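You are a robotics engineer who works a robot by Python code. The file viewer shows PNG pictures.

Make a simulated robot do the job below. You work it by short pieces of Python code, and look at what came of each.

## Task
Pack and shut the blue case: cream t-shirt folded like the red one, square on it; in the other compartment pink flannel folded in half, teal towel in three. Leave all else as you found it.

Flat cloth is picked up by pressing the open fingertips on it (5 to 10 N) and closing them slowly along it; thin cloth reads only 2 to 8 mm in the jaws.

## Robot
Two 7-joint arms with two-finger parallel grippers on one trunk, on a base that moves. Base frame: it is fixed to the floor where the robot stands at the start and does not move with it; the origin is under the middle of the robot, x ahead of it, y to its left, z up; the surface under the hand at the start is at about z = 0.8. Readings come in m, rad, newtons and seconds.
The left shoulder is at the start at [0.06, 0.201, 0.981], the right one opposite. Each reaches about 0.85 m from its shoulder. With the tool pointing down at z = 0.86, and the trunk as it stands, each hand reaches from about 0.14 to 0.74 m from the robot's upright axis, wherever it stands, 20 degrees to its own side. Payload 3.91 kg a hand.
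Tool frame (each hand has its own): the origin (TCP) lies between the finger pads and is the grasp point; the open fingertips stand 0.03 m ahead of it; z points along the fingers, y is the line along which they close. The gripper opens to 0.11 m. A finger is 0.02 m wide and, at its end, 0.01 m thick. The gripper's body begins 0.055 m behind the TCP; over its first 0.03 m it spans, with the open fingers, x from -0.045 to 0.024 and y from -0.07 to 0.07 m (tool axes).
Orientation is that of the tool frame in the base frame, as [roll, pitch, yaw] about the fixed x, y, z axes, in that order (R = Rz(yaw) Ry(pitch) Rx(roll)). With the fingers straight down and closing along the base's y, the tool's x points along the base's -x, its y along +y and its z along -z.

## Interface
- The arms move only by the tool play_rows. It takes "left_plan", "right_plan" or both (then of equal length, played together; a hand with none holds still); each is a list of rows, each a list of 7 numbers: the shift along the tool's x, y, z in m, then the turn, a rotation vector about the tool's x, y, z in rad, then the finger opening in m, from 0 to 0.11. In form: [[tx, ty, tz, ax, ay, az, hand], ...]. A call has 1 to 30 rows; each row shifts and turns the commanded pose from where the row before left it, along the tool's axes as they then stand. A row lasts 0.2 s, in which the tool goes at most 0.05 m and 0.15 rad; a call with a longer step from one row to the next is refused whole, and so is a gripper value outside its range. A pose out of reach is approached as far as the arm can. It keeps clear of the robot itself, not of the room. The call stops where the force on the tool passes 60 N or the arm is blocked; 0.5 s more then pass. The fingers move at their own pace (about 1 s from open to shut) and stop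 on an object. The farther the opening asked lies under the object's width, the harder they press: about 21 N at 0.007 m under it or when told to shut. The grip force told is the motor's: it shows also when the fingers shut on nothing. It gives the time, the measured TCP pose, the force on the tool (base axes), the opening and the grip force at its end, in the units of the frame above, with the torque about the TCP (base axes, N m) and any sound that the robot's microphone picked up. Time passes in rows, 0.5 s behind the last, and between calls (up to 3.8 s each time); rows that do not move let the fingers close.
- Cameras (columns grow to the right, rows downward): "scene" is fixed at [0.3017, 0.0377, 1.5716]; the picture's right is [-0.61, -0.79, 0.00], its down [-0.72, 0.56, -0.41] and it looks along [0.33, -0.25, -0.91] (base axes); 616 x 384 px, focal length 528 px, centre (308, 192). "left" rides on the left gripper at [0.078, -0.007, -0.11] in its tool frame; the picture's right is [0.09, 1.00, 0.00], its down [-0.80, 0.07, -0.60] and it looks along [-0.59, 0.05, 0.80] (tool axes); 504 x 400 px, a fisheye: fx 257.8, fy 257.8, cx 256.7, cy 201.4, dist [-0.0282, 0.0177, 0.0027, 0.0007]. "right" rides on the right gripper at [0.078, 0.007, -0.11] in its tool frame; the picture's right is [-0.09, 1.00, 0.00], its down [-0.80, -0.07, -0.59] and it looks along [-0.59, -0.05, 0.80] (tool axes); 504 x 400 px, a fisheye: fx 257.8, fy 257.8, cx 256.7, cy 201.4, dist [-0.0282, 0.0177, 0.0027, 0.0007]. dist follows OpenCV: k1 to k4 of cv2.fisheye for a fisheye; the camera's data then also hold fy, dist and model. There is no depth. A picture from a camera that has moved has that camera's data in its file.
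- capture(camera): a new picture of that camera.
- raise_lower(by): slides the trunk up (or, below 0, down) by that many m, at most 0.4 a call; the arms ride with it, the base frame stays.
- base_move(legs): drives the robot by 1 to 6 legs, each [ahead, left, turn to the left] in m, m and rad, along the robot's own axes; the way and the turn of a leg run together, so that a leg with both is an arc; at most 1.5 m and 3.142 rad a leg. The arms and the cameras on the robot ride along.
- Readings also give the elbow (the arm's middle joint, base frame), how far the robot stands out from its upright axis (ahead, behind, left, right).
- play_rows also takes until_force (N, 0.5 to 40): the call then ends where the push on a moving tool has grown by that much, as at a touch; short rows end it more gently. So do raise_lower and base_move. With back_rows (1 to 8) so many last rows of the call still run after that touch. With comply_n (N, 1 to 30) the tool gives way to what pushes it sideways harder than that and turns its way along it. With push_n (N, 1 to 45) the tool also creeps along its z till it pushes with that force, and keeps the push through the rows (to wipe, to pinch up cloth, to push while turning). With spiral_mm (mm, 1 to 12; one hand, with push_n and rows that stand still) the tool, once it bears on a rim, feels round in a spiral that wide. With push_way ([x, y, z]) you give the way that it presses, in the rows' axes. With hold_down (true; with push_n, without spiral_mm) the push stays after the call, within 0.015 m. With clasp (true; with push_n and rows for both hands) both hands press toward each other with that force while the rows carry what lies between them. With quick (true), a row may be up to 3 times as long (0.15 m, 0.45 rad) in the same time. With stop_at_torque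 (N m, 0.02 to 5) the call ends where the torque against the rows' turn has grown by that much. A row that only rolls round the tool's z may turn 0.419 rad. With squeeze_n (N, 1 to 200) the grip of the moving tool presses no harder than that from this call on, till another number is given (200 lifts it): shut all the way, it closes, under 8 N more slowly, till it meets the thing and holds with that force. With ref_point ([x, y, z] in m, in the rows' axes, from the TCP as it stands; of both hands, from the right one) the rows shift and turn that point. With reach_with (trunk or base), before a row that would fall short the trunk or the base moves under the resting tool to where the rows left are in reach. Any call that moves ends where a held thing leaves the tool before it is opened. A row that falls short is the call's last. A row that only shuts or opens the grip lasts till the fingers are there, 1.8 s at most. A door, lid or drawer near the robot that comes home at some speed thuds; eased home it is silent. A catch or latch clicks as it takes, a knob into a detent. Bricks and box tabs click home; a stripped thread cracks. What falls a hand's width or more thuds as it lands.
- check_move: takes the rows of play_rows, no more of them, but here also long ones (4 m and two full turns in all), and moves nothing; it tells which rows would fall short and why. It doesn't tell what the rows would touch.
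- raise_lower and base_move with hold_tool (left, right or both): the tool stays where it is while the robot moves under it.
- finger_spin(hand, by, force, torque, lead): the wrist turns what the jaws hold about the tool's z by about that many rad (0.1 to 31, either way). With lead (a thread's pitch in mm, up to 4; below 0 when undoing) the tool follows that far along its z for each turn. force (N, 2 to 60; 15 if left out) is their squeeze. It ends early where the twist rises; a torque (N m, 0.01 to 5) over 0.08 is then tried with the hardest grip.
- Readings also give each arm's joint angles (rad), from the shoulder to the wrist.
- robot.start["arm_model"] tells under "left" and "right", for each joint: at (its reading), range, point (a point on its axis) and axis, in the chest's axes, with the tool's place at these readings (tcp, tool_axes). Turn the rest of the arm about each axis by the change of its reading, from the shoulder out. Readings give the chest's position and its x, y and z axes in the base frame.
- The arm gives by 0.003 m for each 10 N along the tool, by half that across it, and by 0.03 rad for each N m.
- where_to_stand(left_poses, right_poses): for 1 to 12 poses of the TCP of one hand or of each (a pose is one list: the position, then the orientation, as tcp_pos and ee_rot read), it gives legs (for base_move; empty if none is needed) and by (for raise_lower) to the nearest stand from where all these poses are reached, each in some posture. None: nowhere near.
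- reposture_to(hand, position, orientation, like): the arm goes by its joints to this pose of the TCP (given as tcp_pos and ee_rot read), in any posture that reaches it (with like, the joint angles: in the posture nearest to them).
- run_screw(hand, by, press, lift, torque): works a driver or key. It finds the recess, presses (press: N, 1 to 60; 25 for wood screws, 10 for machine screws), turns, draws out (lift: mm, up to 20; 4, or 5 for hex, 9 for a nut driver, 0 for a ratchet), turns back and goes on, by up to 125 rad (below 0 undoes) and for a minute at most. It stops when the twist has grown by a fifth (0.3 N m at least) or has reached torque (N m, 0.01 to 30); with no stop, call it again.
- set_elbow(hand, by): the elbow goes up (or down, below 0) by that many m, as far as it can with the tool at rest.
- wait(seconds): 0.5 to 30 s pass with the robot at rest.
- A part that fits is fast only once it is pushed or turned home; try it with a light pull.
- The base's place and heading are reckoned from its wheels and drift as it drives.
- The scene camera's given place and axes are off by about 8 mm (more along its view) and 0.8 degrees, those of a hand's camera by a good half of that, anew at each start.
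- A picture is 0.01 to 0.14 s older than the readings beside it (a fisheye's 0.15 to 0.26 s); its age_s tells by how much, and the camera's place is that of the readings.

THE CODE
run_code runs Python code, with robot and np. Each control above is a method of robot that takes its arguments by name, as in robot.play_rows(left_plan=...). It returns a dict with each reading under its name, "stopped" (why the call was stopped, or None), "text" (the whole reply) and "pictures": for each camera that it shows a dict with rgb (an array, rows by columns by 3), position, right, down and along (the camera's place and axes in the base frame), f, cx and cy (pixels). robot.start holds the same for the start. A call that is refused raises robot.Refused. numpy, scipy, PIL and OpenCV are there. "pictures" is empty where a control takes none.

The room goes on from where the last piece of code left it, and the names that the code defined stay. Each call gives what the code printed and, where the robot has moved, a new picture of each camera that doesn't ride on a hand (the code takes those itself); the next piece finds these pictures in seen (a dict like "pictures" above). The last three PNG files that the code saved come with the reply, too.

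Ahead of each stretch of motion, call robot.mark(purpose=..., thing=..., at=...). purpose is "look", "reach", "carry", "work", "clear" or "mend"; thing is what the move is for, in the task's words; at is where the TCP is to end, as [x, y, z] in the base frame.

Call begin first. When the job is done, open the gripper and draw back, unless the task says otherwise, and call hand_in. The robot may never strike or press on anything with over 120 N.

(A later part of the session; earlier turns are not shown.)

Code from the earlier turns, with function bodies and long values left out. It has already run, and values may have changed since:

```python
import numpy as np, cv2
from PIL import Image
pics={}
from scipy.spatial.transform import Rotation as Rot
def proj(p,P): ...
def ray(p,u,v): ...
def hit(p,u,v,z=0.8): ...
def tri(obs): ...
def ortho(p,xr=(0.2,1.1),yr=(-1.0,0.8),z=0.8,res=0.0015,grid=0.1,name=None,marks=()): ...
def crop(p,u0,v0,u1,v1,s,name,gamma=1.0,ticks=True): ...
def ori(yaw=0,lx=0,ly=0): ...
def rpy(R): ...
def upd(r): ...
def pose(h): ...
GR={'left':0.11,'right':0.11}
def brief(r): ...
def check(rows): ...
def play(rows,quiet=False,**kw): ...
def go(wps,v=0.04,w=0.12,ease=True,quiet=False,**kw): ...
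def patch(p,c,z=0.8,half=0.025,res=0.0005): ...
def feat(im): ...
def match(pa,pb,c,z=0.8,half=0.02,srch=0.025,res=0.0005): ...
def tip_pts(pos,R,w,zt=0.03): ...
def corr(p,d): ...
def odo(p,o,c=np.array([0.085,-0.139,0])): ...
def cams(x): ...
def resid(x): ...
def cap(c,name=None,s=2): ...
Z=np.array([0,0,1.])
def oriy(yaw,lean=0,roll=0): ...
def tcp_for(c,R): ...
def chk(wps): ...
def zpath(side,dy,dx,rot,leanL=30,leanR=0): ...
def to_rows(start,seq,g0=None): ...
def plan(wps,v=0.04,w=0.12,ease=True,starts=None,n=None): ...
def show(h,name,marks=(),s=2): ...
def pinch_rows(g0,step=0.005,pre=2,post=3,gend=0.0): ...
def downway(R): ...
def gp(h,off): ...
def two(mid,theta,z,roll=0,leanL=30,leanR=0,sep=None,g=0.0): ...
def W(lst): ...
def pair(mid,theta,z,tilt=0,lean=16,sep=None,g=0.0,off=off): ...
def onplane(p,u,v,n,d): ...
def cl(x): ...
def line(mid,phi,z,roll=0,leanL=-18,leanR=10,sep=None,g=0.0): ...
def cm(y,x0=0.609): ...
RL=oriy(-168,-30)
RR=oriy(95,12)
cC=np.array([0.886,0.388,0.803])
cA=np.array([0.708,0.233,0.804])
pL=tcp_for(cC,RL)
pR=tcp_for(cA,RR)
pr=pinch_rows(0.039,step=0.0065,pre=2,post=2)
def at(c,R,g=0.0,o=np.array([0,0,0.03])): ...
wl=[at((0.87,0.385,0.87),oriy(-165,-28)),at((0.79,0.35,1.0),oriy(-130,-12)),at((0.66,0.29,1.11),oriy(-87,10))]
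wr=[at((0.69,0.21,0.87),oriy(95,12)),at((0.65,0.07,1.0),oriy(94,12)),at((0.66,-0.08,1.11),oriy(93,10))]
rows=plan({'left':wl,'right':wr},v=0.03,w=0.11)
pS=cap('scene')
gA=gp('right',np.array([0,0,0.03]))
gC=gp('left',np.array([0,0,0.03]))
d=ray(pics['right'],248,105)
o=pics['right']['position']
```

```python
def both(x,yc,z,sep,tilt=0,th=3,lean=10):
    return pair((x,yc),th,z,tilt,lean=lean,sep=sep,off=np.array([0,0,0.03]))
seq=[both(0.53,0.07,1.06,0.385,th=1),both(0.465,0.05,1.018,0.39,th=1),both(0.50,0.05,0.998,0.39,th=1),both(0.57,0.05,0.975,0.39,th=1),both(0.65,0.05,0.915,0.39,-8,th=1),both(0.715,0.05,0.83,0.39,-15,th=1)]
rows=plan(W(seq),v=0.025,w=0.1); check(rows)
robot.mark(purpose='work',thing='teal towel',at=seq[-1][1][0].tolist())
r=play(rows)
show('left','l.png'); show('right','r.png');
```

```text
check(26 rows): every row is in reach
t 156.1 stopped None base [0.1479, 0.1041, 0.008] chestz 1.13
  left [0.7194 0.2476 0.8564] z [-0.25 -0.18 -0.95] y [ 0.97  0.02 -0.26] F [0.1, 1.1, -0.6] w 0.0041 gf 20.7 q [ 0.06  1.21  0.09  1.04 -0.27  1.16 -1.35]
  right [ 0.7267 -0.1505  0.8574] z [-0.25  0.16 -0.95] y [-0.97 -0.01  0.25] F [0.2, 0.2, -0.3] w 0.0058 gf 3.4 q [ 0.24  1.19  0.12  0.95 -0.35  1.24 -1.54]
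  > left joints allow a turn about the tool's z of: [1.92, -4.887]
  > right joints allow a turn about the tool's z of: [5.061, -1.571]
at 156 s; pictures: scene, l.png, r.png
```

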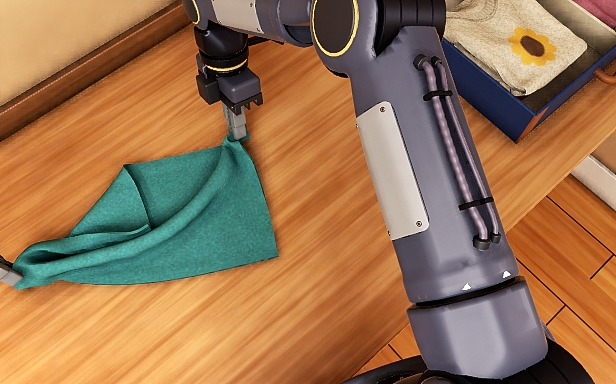

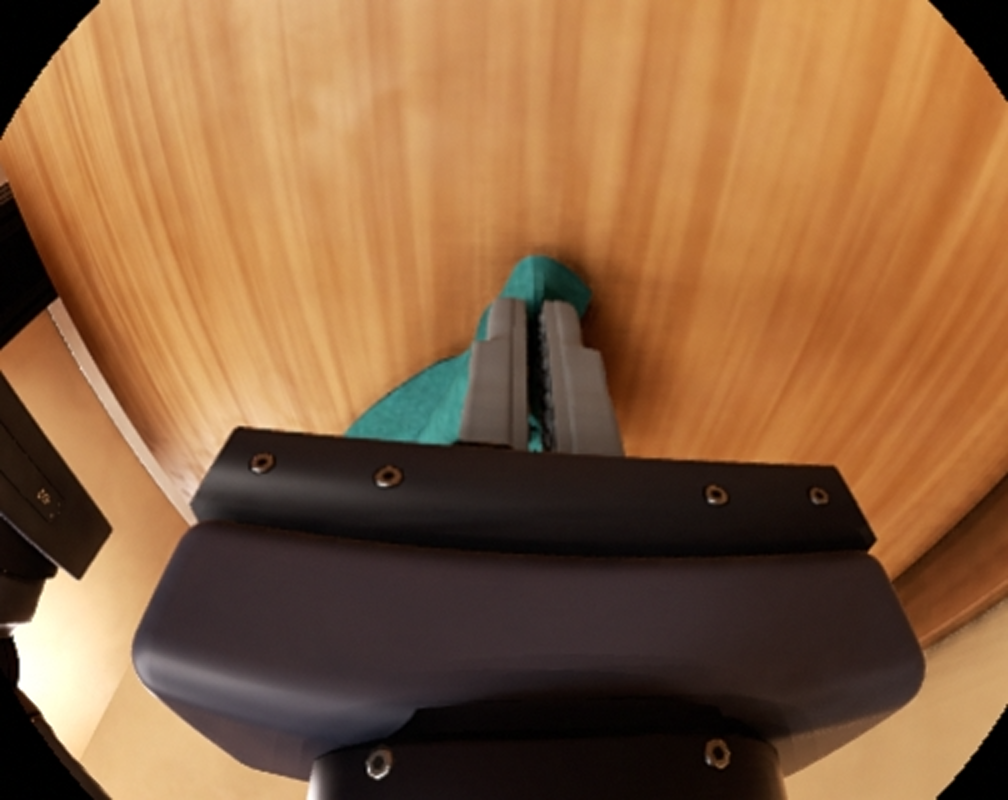

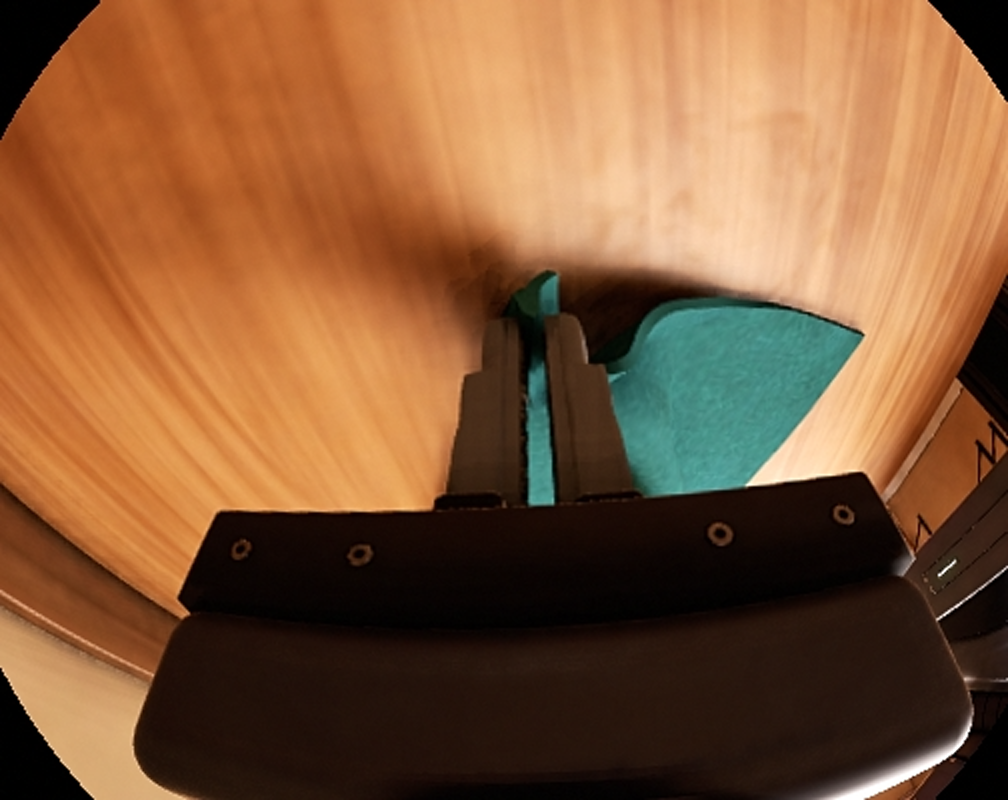

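```python
pS=cap('scene')
Dc=hit(pics['right'],431.5,167.5,0.804); print('D right cam',Dc,'scene',hit(pS,278,257,0.804),'edge',hit(pS,200,277,0.804),hit(pS,262,185,0.804))
e1=hit(pS,200,277,0.804)-hit(pS,278,257,0.804); e1/=np.linalg.norm(e1); ang=np.degrees(np.arctan2(e1[1],e1[0])); print(ang)
e2=np.array([e1[1],-e1[0],0])
Dc=hit(pS,278,257,0.804)+[-0.003,-0.010,0]
cD=Dc+0.007*e1+0.024*e2
RR=oriy(ang,10); pR=tcp_for(cD,RR); p0,R0r=pose('right')
GR['right']=0.03
rows=plan({'right':[(p0+[0.008,-0.012,0.035],R0r,0.03),([0.62,-0.125,0.92],oriy(75,10,5),0.036),(pR+0.05*Z,RR,0.036)]},v=0.03)
rows={'right':[[0,0,0,0,0,0,0.03]]+rows['right']}
check(rows)
robot.mark(purpose='reach',thing='teal towel',at=pR.tolist())
r=play(rows)
show('right','r.png',[cD,Dc])
ortho(pics['right'],xr=(0.46,0.66),yr=(-0.18,0.04),z=0.804,res=0.0003,grid=0.02,marks=[cD,Dc],name='a.png');
```

```text
D right cam [ 0.51682091 -0.08289557  0.804     ] scene [ 0.51709329 -0.07228582  0.804     ] edge [0.56201073 0.03763354 0.804     ] [ 0.62928194 -0.12197919  0.804     ]
67.77311534125525
check(11 rows): every row is in reach
t 159.3 stopped None base [0.1479, 0.1041, 0.008] chestz 1.13
  left [0.7192 0.2473 0.8565] z [-0.25 -0.18 -0.95] y [ 0.97  0.02 -0.26] F [-1.1, 0.4, 0.0] w 0.0041 gf 20.8 q [ 0.06  1.22  0.09  1.04 -0.27  1.16 -1.35]
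  right [ 0.5398 -0.0835  0.8845] z [ 0.06  0.16 -0.98] y [-0.93  0.38  0.01] F [-0.4, -0.3, -0.9] w 0.0355 gf 0.1 q [ 0.    0.69 -0.11  2.12 -0.41  0.28 -0.88]
  > right joints allow a turn about the tool's z of: [5.411, -2.793]
at 159 s; pictures: scene, r.png, a.png
```

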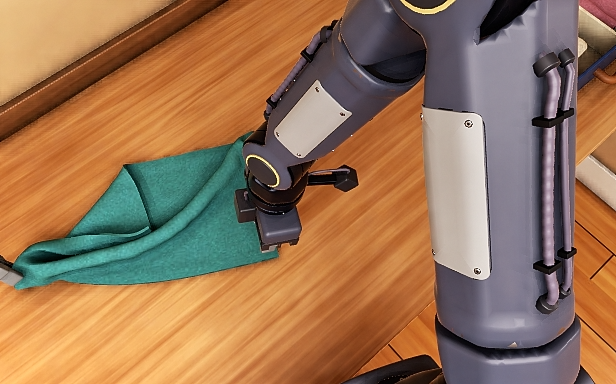

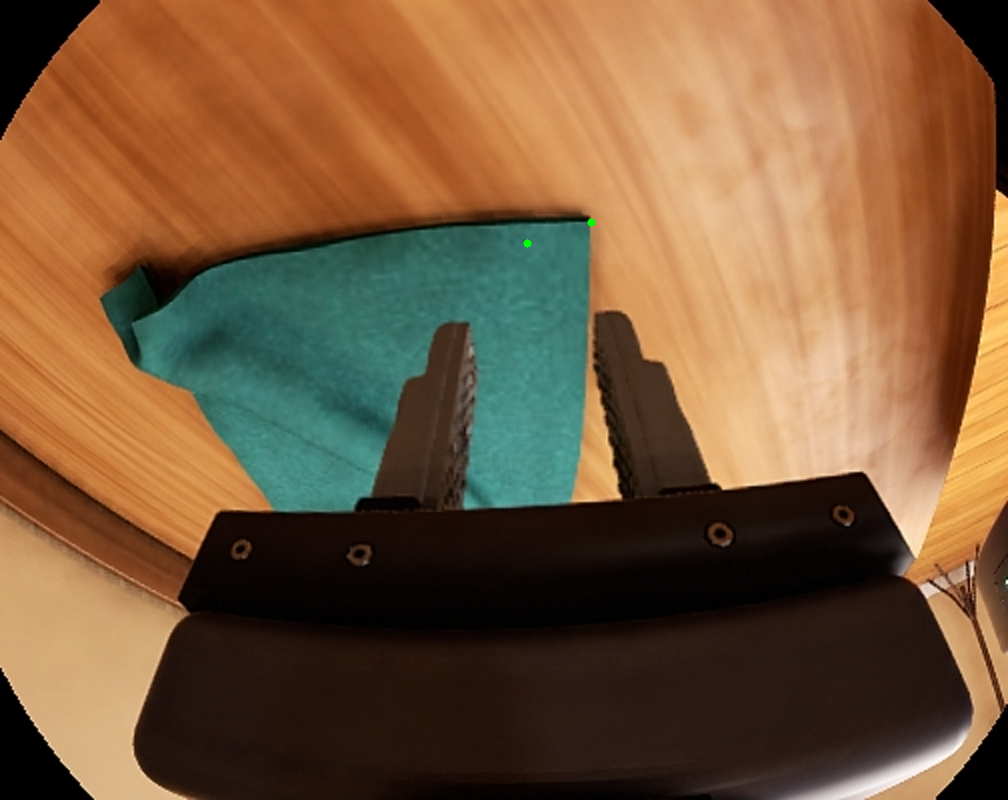

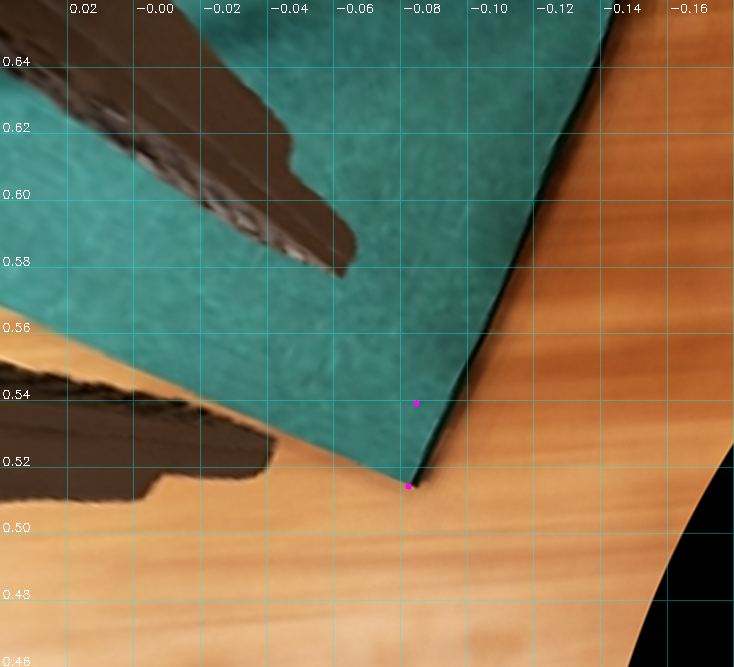

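```python
robot.mark(purpose='reach',thing='teal towel',at=pR.tolist())
r=go({'right':[(pR,RR,0.036)]},v=0.016)
r=play({'right':pinch_rows(0.036,step=0.0072,pre=1,post=2)},push_n=6)
o3=np.array([0,0,0.03])
def edge(x,yc,z,sep,ang=93,tilt=0,yawL=-25,g=0.0):
    a=np.radians(ang); u=np.array([np.cos(a),np.sin(a),0]); m=np.array([x,yc,z]); T=Rot.from_rotvec(-u*np.radians(tilt)).as_matrix()
    return at(m+u*sep/2,T@oriy(yawL+ang-93,0),g),at(m-u*sep/2,T@oriy(ang,10),g)
seq=[edge(0.63,0.075,0.88,0.36,66,-5,-55),edge(0.655,0.04,1.0,0.362,82,0,-35),edge(0.68,0.0,1.075,0.365,93,5,-20)]
rows=plan(W(seq),v=0.035,w=0.12); check(rows)
robot.mark(purpose='work',thing='teal towel',at=seq[-1][1][0].tolist())
r=play(rows)
show('left','l.png'); show('right','r.png');
```

```text
t 160.4 stopped None base [0.1479, 0.1041, 0.008] chestz 1.13
  left [0.7192 0.2474 0.8565] z [-0.25 -0.18 -0.95] y [ 0.97  0.02 -0.26] F [-0.1, 0.7, -0.2] w 0.0041 gf 21.4 q [ 0.06  1.22  0.09  1.04 -0.27  1.16 -1.35]
  right [ 0.5406 -0.0787  0.8359] z [ 0.07  0.16 -0.99] y [-0.93  0.38 -0.  ] F [-0.2, 0.6, 0.1] w 0.0355 gf 0.0 q [-0.01  0.86 -0.16  2.08 -0.44  0.14 -0.86]
  > right joints allow a turn about the tool's z of: [5.411, -2.967]
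t 163.4 stopped None base [0.1479, 0.1041, 0.008] chestz 1.1289
  left [0.7192 0.2475 0.8564] z [-0.25 -0.18 -0.95] y [ 0.97  0.02 -0.26] F [-0.3, 0.6, 0.3] w 0.0041 gf 21.6 q [ 0.06  1.22  0.09  1.04 -0.27  1.16 -1.35]
  right [ 0.5414 -0.0767  0.8351] z [ 0.08  0.16 -0.98] y [-0.92  0.38 -0.01] F [0.2, -0.2, 5.6] w 0.0042 gf 20.7 q [-0.02  0.86 -0.18  2.09 -0.44  0.11 -0.85]
  > left_mean force: [-0.17, 0.02, -0.14]
  > right_mean force: [0.34, -0.33, 5.07]
  > right joints allow a turn about the tool's z of: [5.411, -2.967]
check(14 rows): every row is in reach
t 166.7 stopped None base [0.1479, 0.1041, 0.008] chestz 1.1304
  left [0.6664 0.1816 1.1076] z [ 0.09  0.   -1.  ] y [0.35 0.94 0.03] F [-0.3, -0.7, 0.7] w 0.0043 gf 21.3 q [-0.58  0.64 -0.3   1.43 -0.2   1.13  0.04]
  right [ 0.6894 -0.187   1.0995] z [ 0.07  0.18 -0.98] y [-1.   -0.06 -0.08] F [0.1, 0.3, -0.4] w 0.0043 gf 21.3 q [ 0.28  0.53  0.24  1.34 -0.3   1.22 -1.62]
  > left joints allow a turn about the tool's z of: [3.316, -3.84]
  > right joints allow a turn about the tool's z of: [5.411, -1.571]
at 168 s; pictures: scene, l.png, r.png
```

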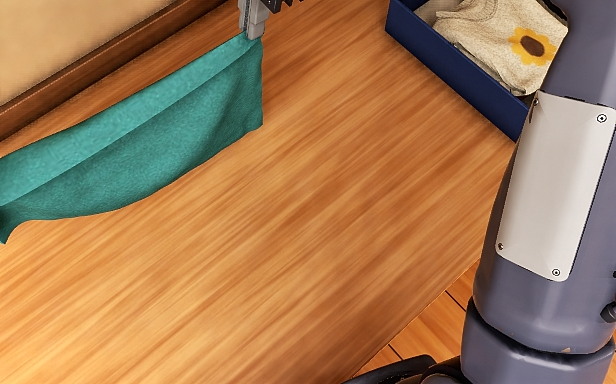

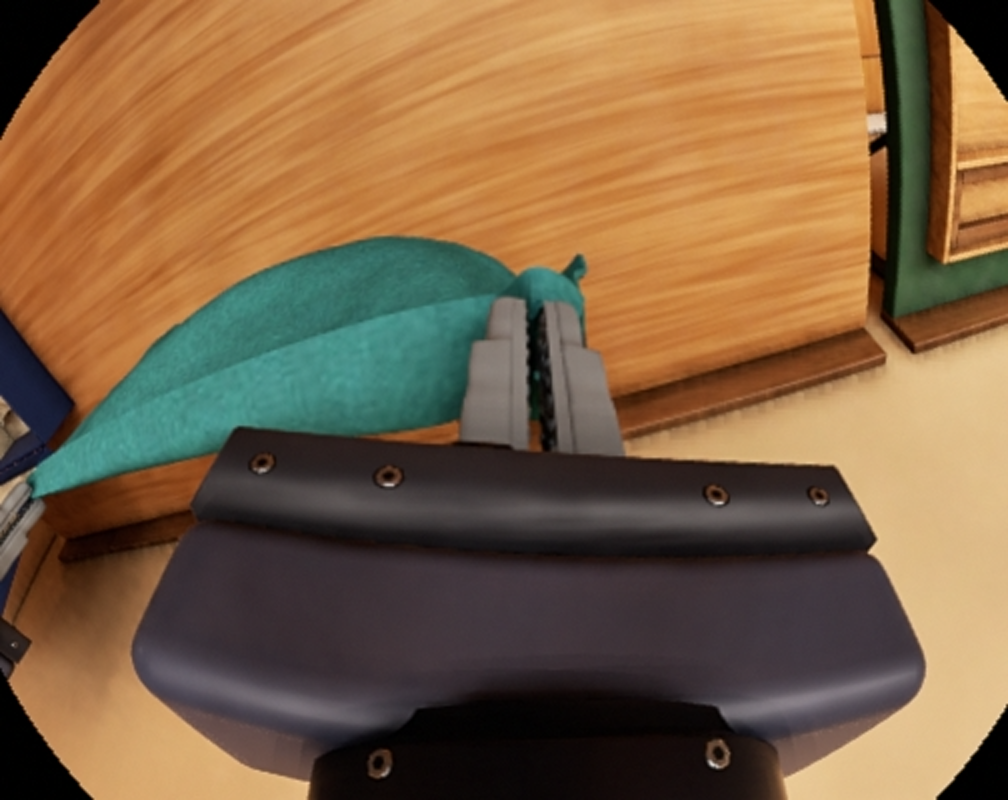

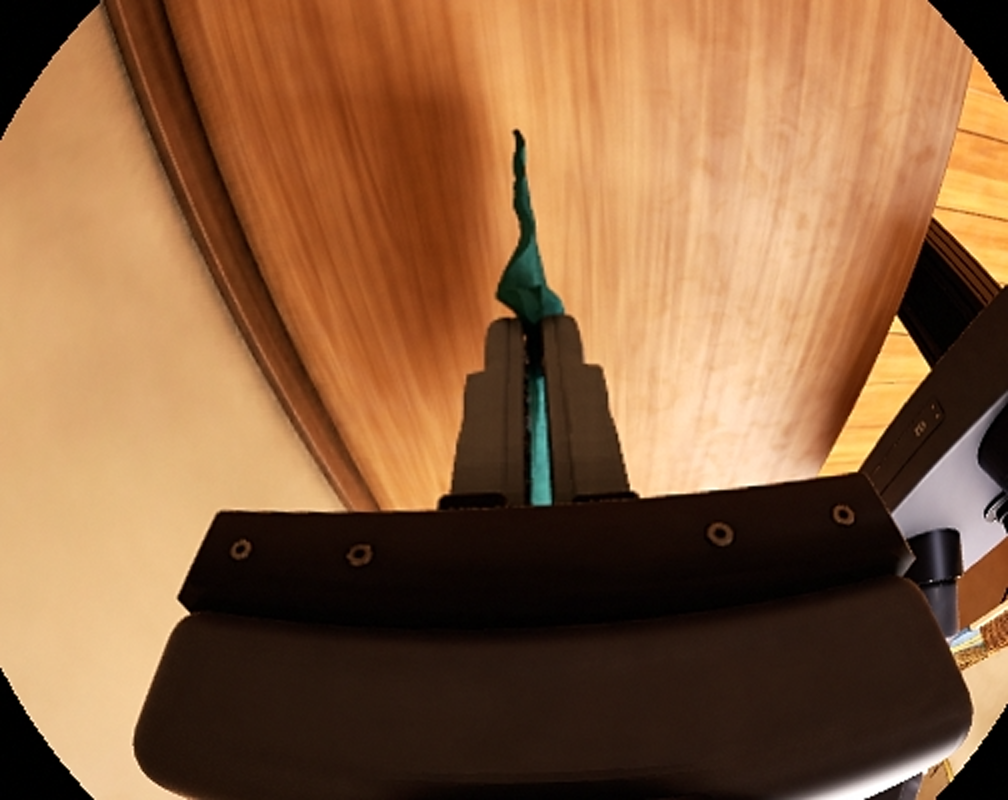

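```python
seq=[edge(0.725,-0.02,1.055,0.367,93,3,-18),edge(0.69,-0.025,1.018,0.367,93,5,-16),edge(0.62,-0.03,0.975,0.367,93,8,-14),edge(0.53,-0.035,0.895,0.367,93,14,-10),edge(0.455,-0.04,0.82,0.367,93,20,-5)]
rows=plan(W(seq),v=0.025,w=0.1); c=check(rows)
if 'every row' in c['text']:
    robot.mark(purpose='work',thing='teal towel',at=seq[-1][1][0].tolist())
    r=play(rows)
    show('left','l.png'); show('right','r.png');
```

```text
check(20 rows): left hand would fall short: row 18, 19, 20 (row 18: the arm would meet the robot's body; short by 0.019 m and 0.017 rad; the last pose is in reach with the trunk moved by -0.05 m; with reach_with the robot looks for a place from which the rows are in reach)
at 172 s; pictures: scene
```

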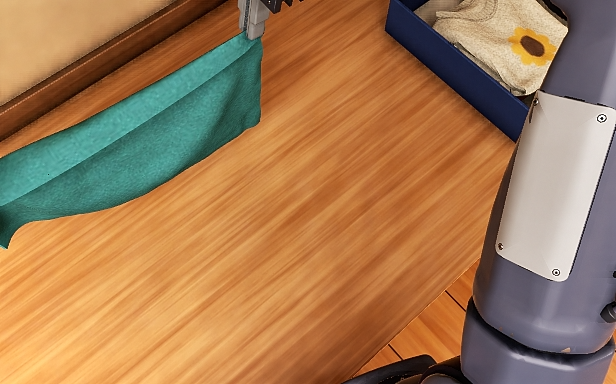

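```python
seq=[edge(0.755,-0.02,1.055,0.367,93,8,-18),edge(0.725,-0.025,1.018,0.367,93,8,-16),edge(0.655,-0.03,0.975,0.367,93,8,-14),edge(0.565,-0.035,0.895,0.367,93,12,-10),edge(0.49,-0.04,0.818,0.367,93,16,-5)]
rows=plan(W(seq),v=0.025,w=0.1); c=check(rows)
if 'every row' in c['text']:
    robot.mark(purpose='work',thing='teal towel',at=seq[-1][1][0].tolist())
    r=play(rows)
    show('left','l.png'); show('right','r.png');
```

```text
check(21 rows): every row is in reach
t 176.7 stopped None base [0.1479, 0.1042, 0.008] chestz 1.1312
  left [0.4747 0.1435 0.847 ] z [ 0.27  0.02 -0.96] y [0.08 1.   0.04] F [0.9, -2.2, -0.2] w 0.0044 gf 21.0 q [-1.04  1.16 -0.52  2.26 -0.09 -0.16  0.75]
  right [ 0.4897 -0.2302  0.8462] z [ 0.26  0.19 -0.95] y [-0.96 -0.06 -0.27] F [0.4, 2.8, 0.4] w 0.0043 gf 20.6 q [ 0.8   0.64  0.12  2.2  -0.49  0.02 -1.92]
  > left joints allow a turn about the tool's z of: [3.316, -4.712]
  > right joints allow a turn about the tool's z of: [6.283, -2.094]
at 177 s; pictures: scene, l.png, r.png
```

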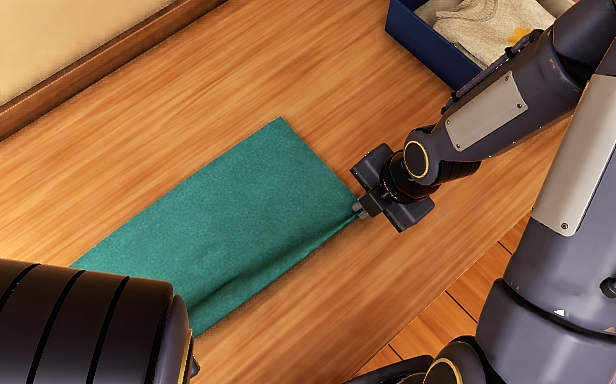

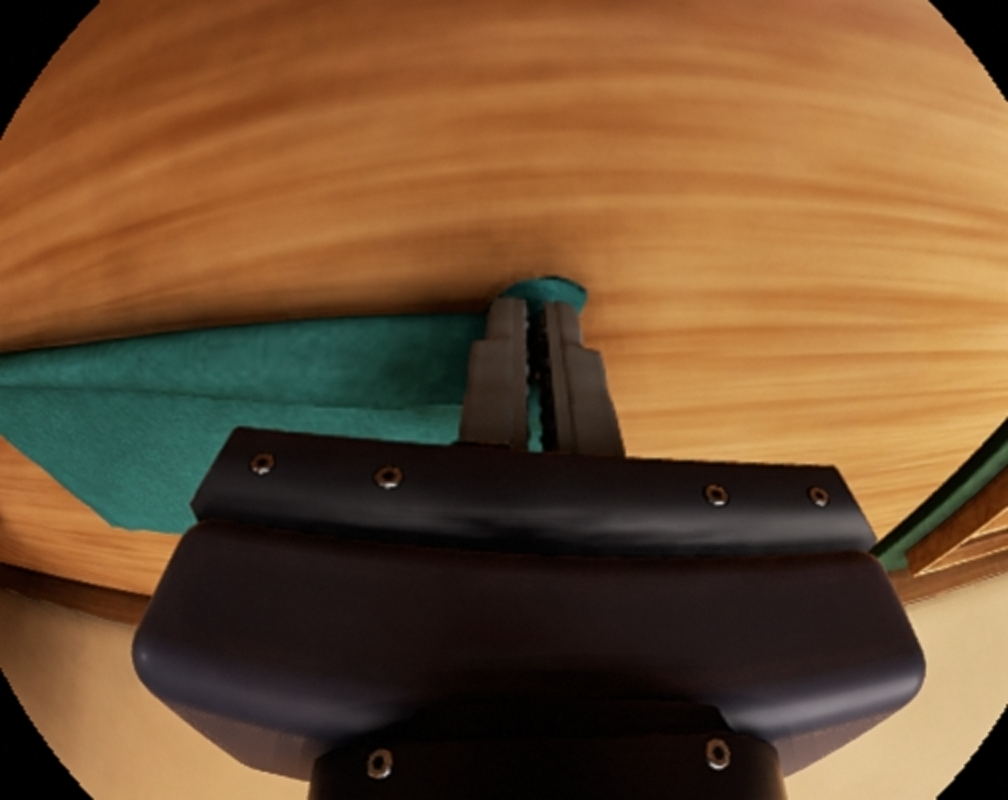

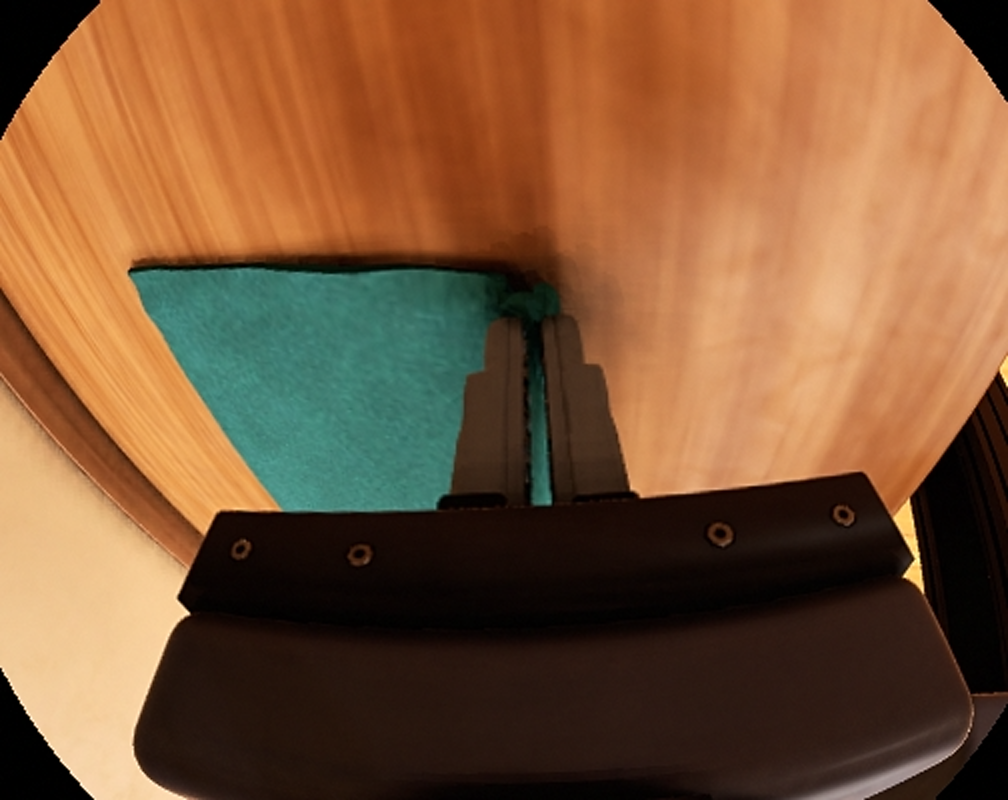

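```python
pL,RL0=pose('left'); pR,RR0=pose('right')
RL=oriy(3,14); RR=oriy(3,2)
cF=np.array([0.685,0.035,0.804]); cN=np.array([0.49,0.025,0.804])
GR['left']=0.026; GR['right']=0.03
wl=[(pL+[-0.008,0,0.035],RL0,0.026),([0.56,0.13,0.96],oriy(0,14),0.045),(tcp_for(cF,RL)+0.11*Z,RL,0.05)]
wr=[(pR+[-0.015,0,0.035],RR0,0.03),([0.48,-0.13,0.95],oriy(50,8),0.045),(tcp_for(cN,RR)+0.11*Z,RR,0.05)]
rows=plan({'left':wl,'right':wr},v=0.03,w=0.12)
rows={h:[[0,0,0,0,0,0,GR[h]]]+v for h,v in rows.items()}
c=check(rows)
chk({'left':wl+[(tcp_for(cF,RL),RL,0.05)],'right':wr+[(tcp_for(cN,RR),RR,0.05)]});
```

```text
check(19 rows): every row is in reach
every row is in reach
at 177 s; pictures: scene
```

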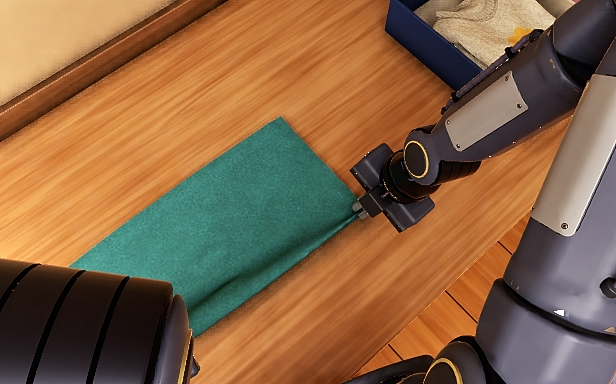

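```python
robot.mark(purpose='reach',thing='teal towel',at=tcp_for(cN,RR).tolist())
r=play(rows)
show('left','l.png',[cF,cN]); show('right','r.png',[cF,cN])
a=ortho(pics['left'],xr=(0.42,0.76),yr=(-0.3,0.24),z=0.804,res=0.0006,grid=0.05,marks=[cF,cN])
b=ortho(pics['right'],xr=(0.42,0.76),yr=(-0.3,0.24),z=0.804,res=0.0006,grid=0.05,marks=[cF,cN])
Image.fromarray(np.vstack([a,b])).save('a.png')
```

```text
t 181.6 stopped None base [0.1479, 0.1041, 0.008] chestz 1.1295
  left [0.6845 0.0364 0.9455] z [ 0.24  0.01 -0.97] y [-0.05  1.   -0.  ] F [0.9, -0.7, 0.6] w 0.0505 gf 0.1 q [-0.82  1.13 -0.45  1.37 -0.04  0.68  0.65]
  right [0.4935 0.0261 0.9432] z [ 0.04 -0.   -1.  ] y [-0.05  1.   -0.01] F [-0.3, 0.4, -0.1] w 0.0502 gf 0.0 q [-0.92  0.74 -0.59  2.17  0.11  0.44  0.29]
  > left joints allow a turn about the tool's z of: [4.189, -0.873]
  > right joints allow a turn about the tool's z of: [2.269, -4.363]
at 182 s; pictures: scene, l.png, r.png, a.png
```

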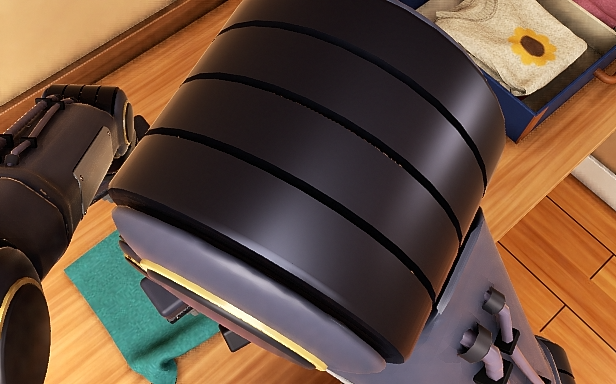

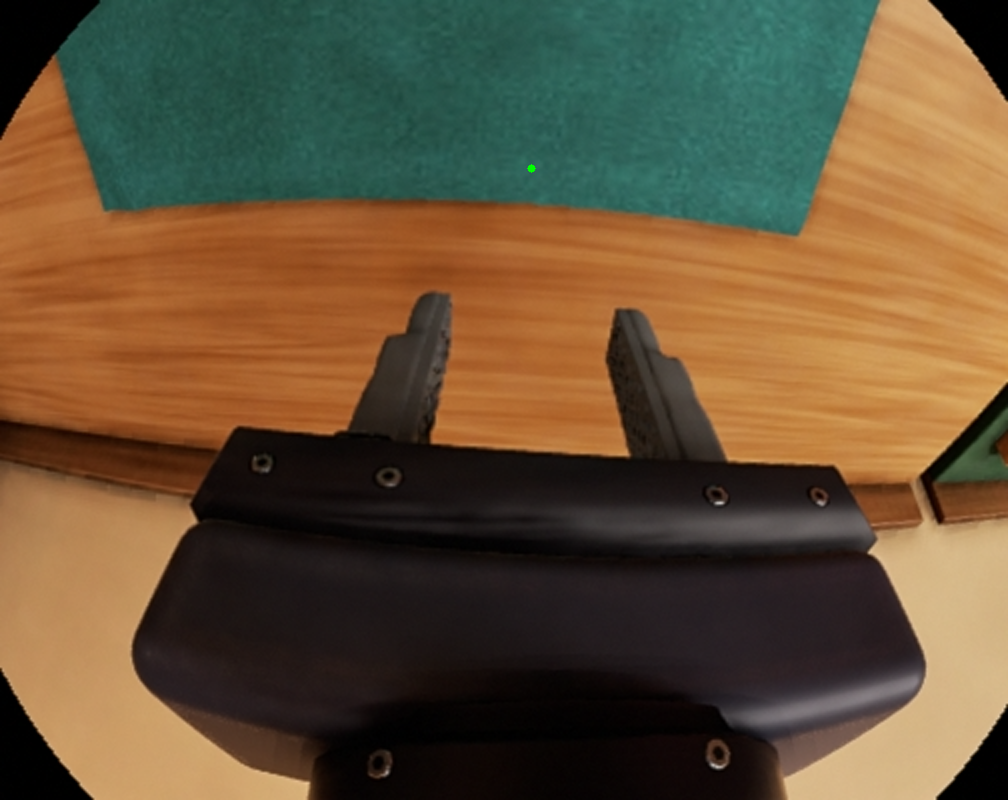

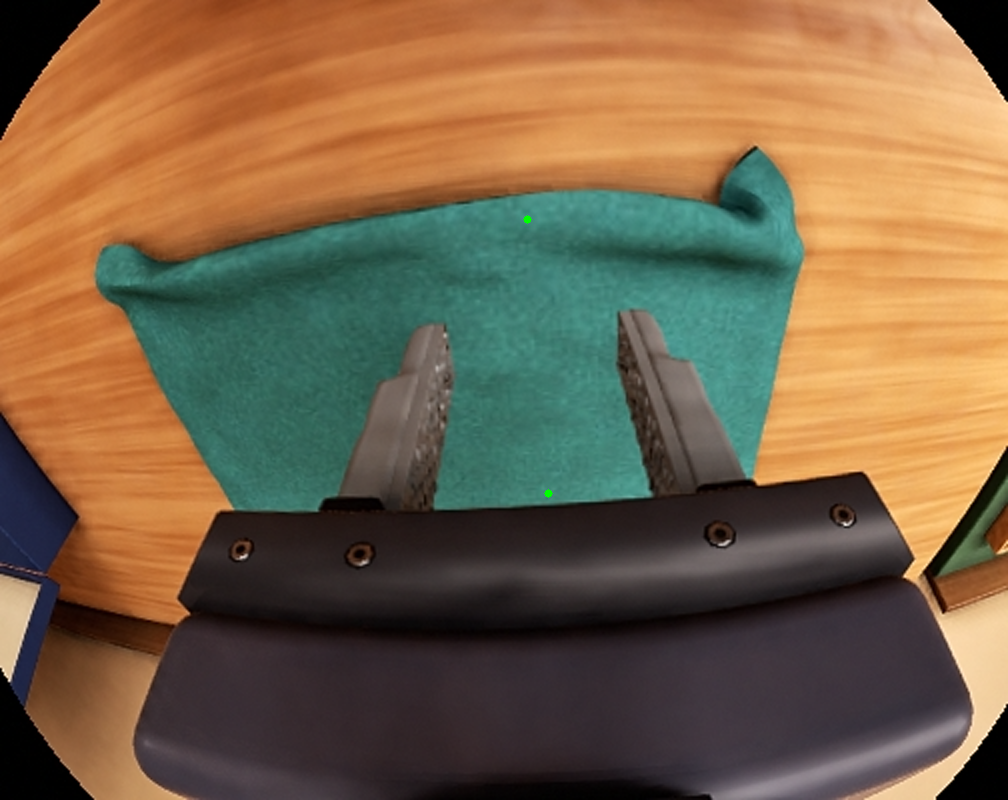

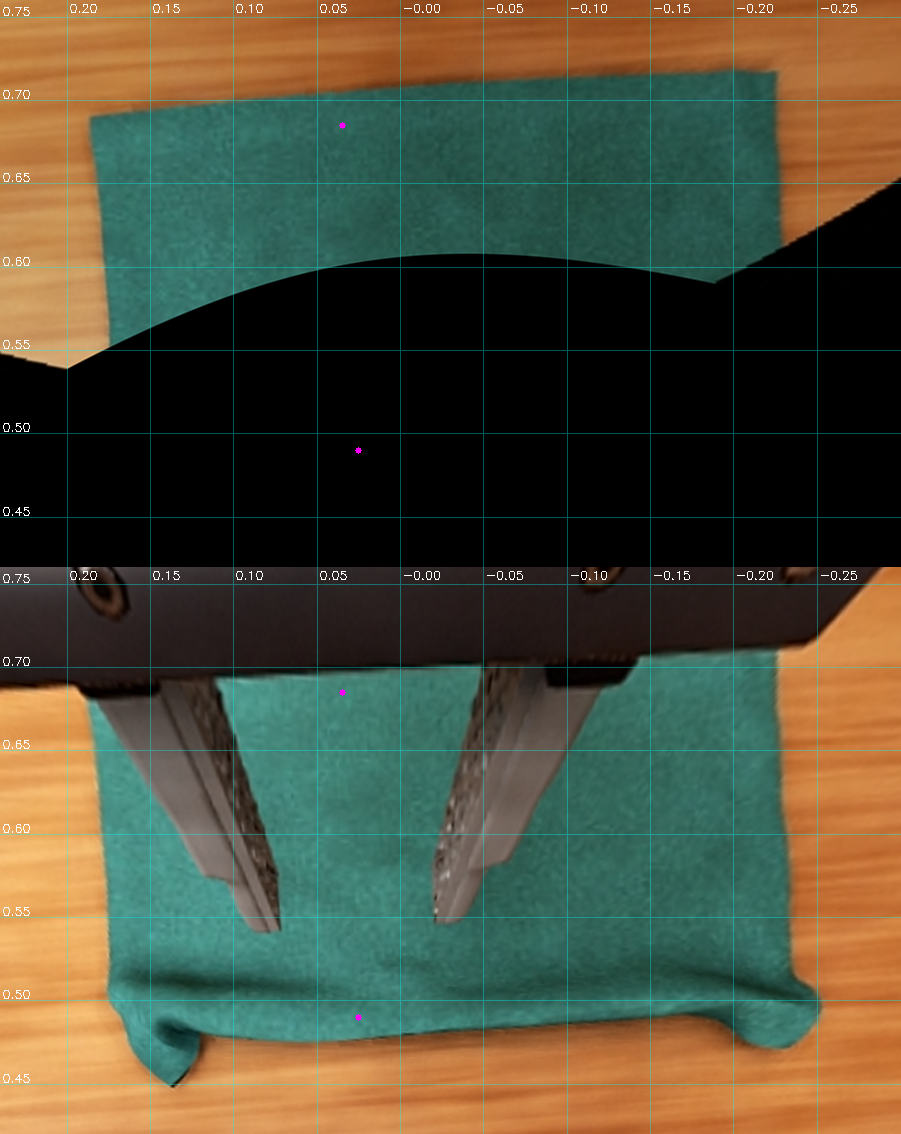

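```python
crop(pics['right'],220,60,420,160,6,'a.png',0.6)
crop(pics['right'],35,85,235,175,6,'b.png',0.6)
pS=cap('scene'); crop(pS,100,300,230,384,8,'c.png',0.7)
```

```text
at 182 s; pictures: a.png, b.png, c.png
```

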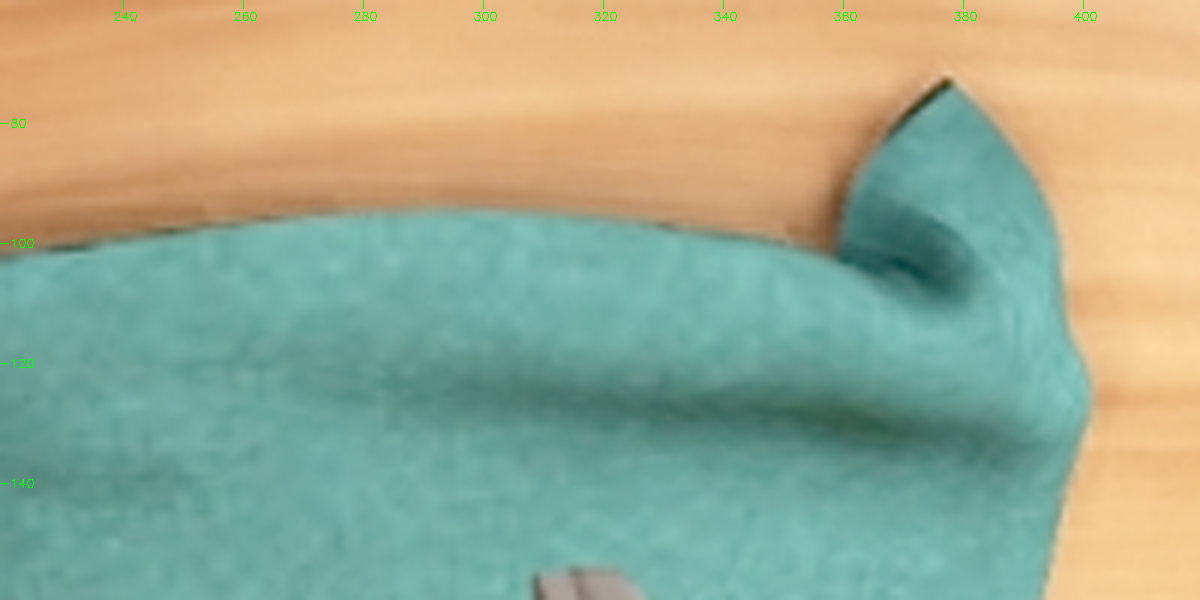

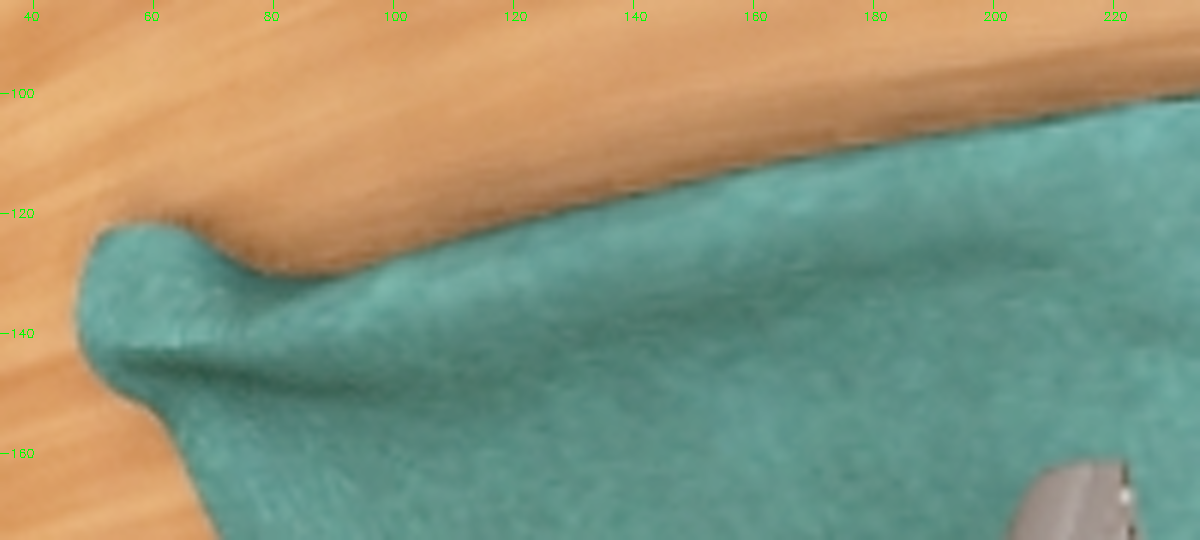

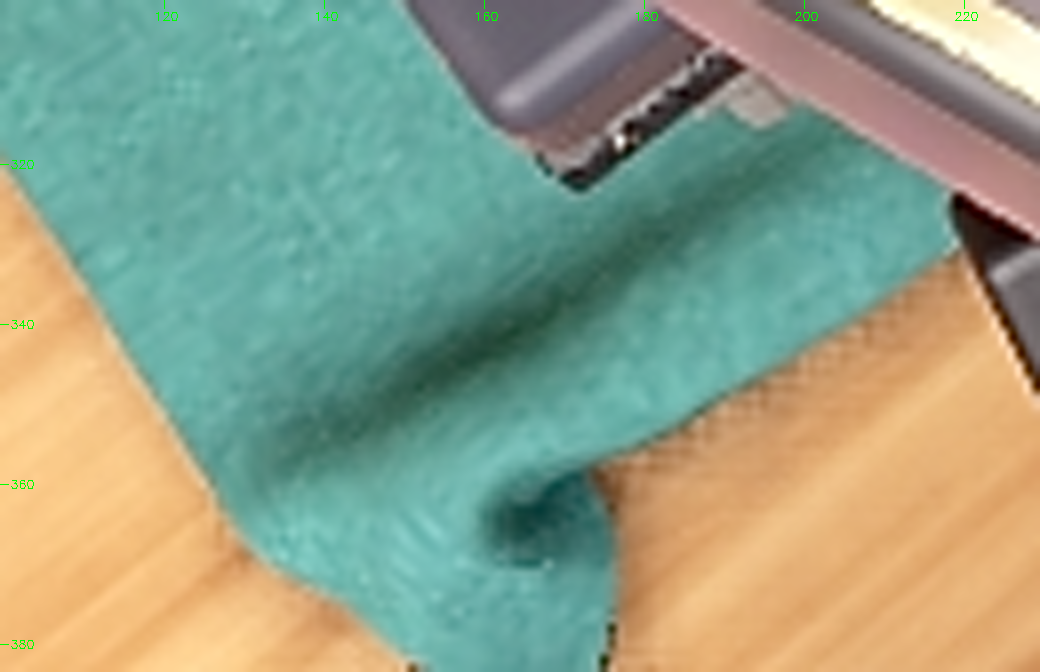

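```python
RLs=oriy(3.5,14); c0=np.array([0.665,-0.018,0.805]); p1=tcp_for(c0,RLs)
robot.mark(purpose='mend',thing='teal towel',at=(p1+[0.07,0,0]).tolist())
rows=plan({'left':[(p1+[0.005,0.01,0.04],RLs,0.105),(p1,RLs,0.105)]},v=0.02); c=check(rows)
if 'every row' in c['text']:
    r=play(rows)
    p,R=pose('left'); d=R.T@np.array([0.998,0.061,0])*0.007
    rows={'left':[[0,0,0,0,0,0,0.105]]*2+[[*d,0,0,0,0.105]]*10}
    rows={'left':[[float(v) for v in r_] for r_ in rows['left']]}
    r=play(rows,push_n=3,push_way=downway(R))
    show('right','r.png')
    ortho(pics['right'],xr=(0.42,0.76),yr=(-0.3,0.24),z=0.804,res=0.0006,grid=0.05,name='a.png');
```

```text
check(8 rows): every row is in reach
t 184.5 stopped None base [0.1479, 0.1042, 0.008] chestz 1.1298
  left [ 0.6693 -0.0188  0.8353] z [ 0.24  0.01 -0.97] y [-0.06  1.   -0.  ] F [0.2, 0.4, 0.7] w 0.1056 gf 0.0 q [-0.57  1.37  0.03  1.23 -0.78  0.68  1.24]
  right [0.4936 0.0257 0.9437] z [ 0.04 -0.   -1.  ] y [-0.05  1.   -0.01] F [-0.4, -0.2, 1.0] w 0.0502 gf 0.1 q [-0.92  0.74 -0.59  2.17  0.11  0.44  0.29]
  > left joints allow a turn about the tool's z of: [4.363, 0.0]
t 187.4 stopped None base [0.1479, 0.1041, 0.008] chestz 1.1298
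  left [ 0.7362 -0.0143  0.8358] z [ 0.24  0.01 -0.97] y [-0.06  1.   -0.  ] F [-1.5, -0.8, 4.3] w 0.1056 gf 0.0 q [-0.48  1.48  0.08  0.91 -0.73  0.83  1.02]
  right [0.4937 0.0258 0.9437] z [ 0.04 -0.   -1.  ] y [-0.05  1.   -0.01] F [-0.1, 0.9, -0.2] w 0.0502 gf 0.1 q [-0.92  0.74 -0.59  2.17  0.11  0.44  0.28]
  > left joints allow a turn about the tool's z of: [4.189, -1.92]
at 187 s; pictures: scene, r.png, a.png
```

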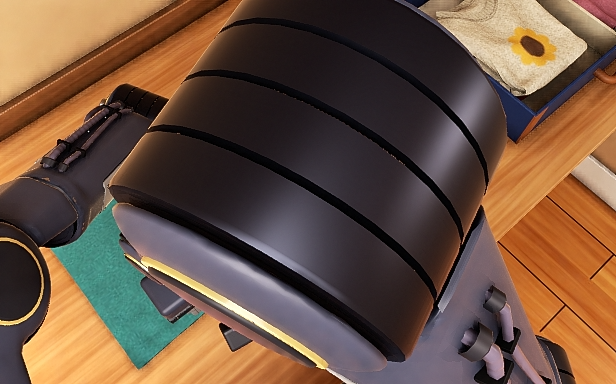

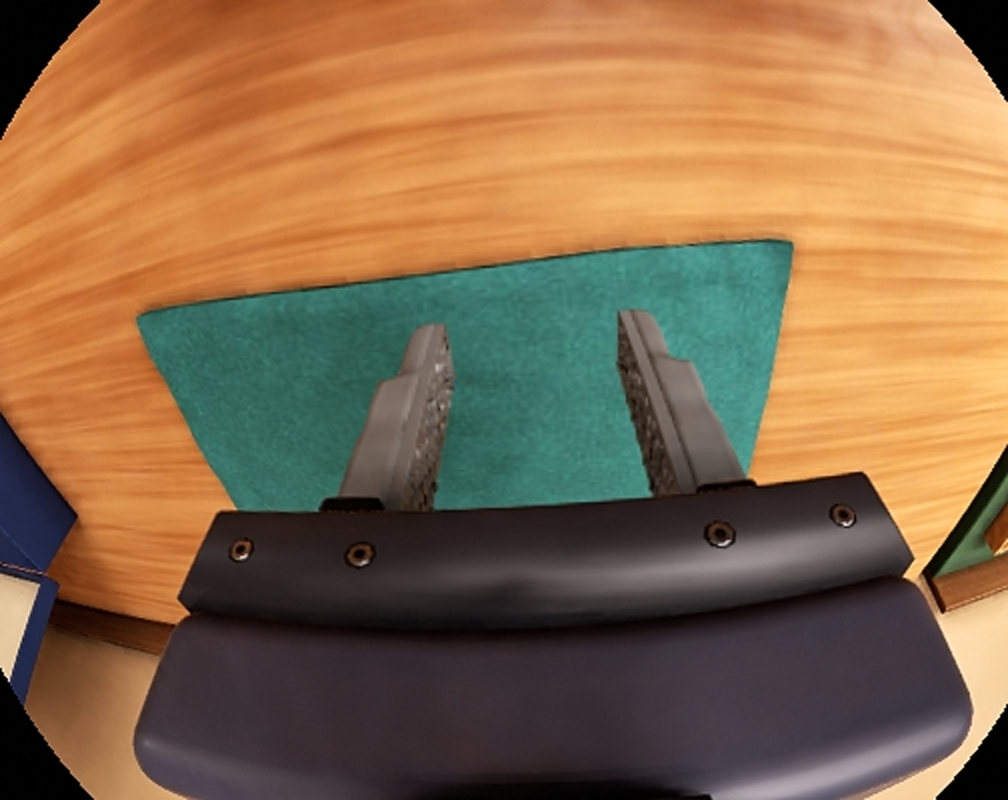

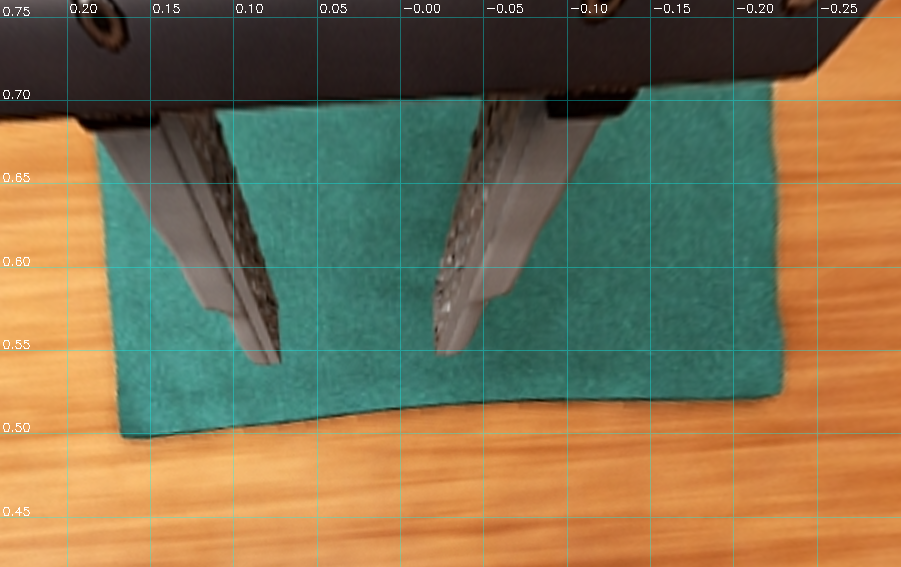

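```python
RL=oriy(4,15); RR=oriy(4,3)
cF=np.array([0.742,0.055,0.804]); cN=np.array([0.525,0.039,0.804])
pL=tcp_for(cF,RL); pR=tcp_for(cN,RR); p0,_=pose('left')
wl=[(p0+[0,0.008,0.035],RL,0.10),(pL+0.05*Z,RL,0.05)]; wr=[([0.505,0.03,0.925],RR,0.05),(pR+0.05*Z,RR,0.05)]
rows=plan({'left':wl,'right':wr},v=0.022); c=check(rows)
chk({'left':wl+[(pL,RL,0.05)],'right':wr+[(pR,RR,0.05)]})
if 'every row' in c['text']:
    robot.mark(purpose='reach',thing='teal towel',at=pR.tolist())
    r=play(rows)
    cap('left'); cap('right')
    a=ortho(pics['left'],xr=(0.47,0.81),yr=(-0.3,0.24),z=0.804,res=0.0006,grid=0.05,marks=[cF,cN])
    b=ortho(pics['right'],xr=(0.47,0.81),yr=(-0.3,0.24),z=0.804,res=0.0006,grid=0.05,marks=[cF,cN])
    Image.fromarray(np.vstack([a,b])).save('a.png')
```

```text
check(6 rows): every row is in reach
every row is in reach
t 189.4 stopped None base [0.1479, 0.1041, 0.008] chestz 1.1298
  left [0.7461 0.0541 0.8852] z [ 0.26  0.02 -0.97] y [-0.07  1.   -0.  ] F [0.1, -0.9, -1.4] w 0.05 gf 0.1 q [-0.4   1.26  0.05  1.15 -0.74  0.77  0.99]
  right [0.5317 0.0382 0.8835] z [ 0.04  0.   -1.  ] y [-0.07  1.    0.  ] F [-0.4, -0.3, -0.1] w 0.0502 gf 0.1 q [-0.75  0.94 -0.47  2.03  0.14  0.33  0.23]
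  > left joints allow a turn about the tool's z of: [4.189, -2.443]
  > right joints allow a turn about the tool's z of: [3.665, -4.363]
at 189 s; pictures: scene, a.png
```

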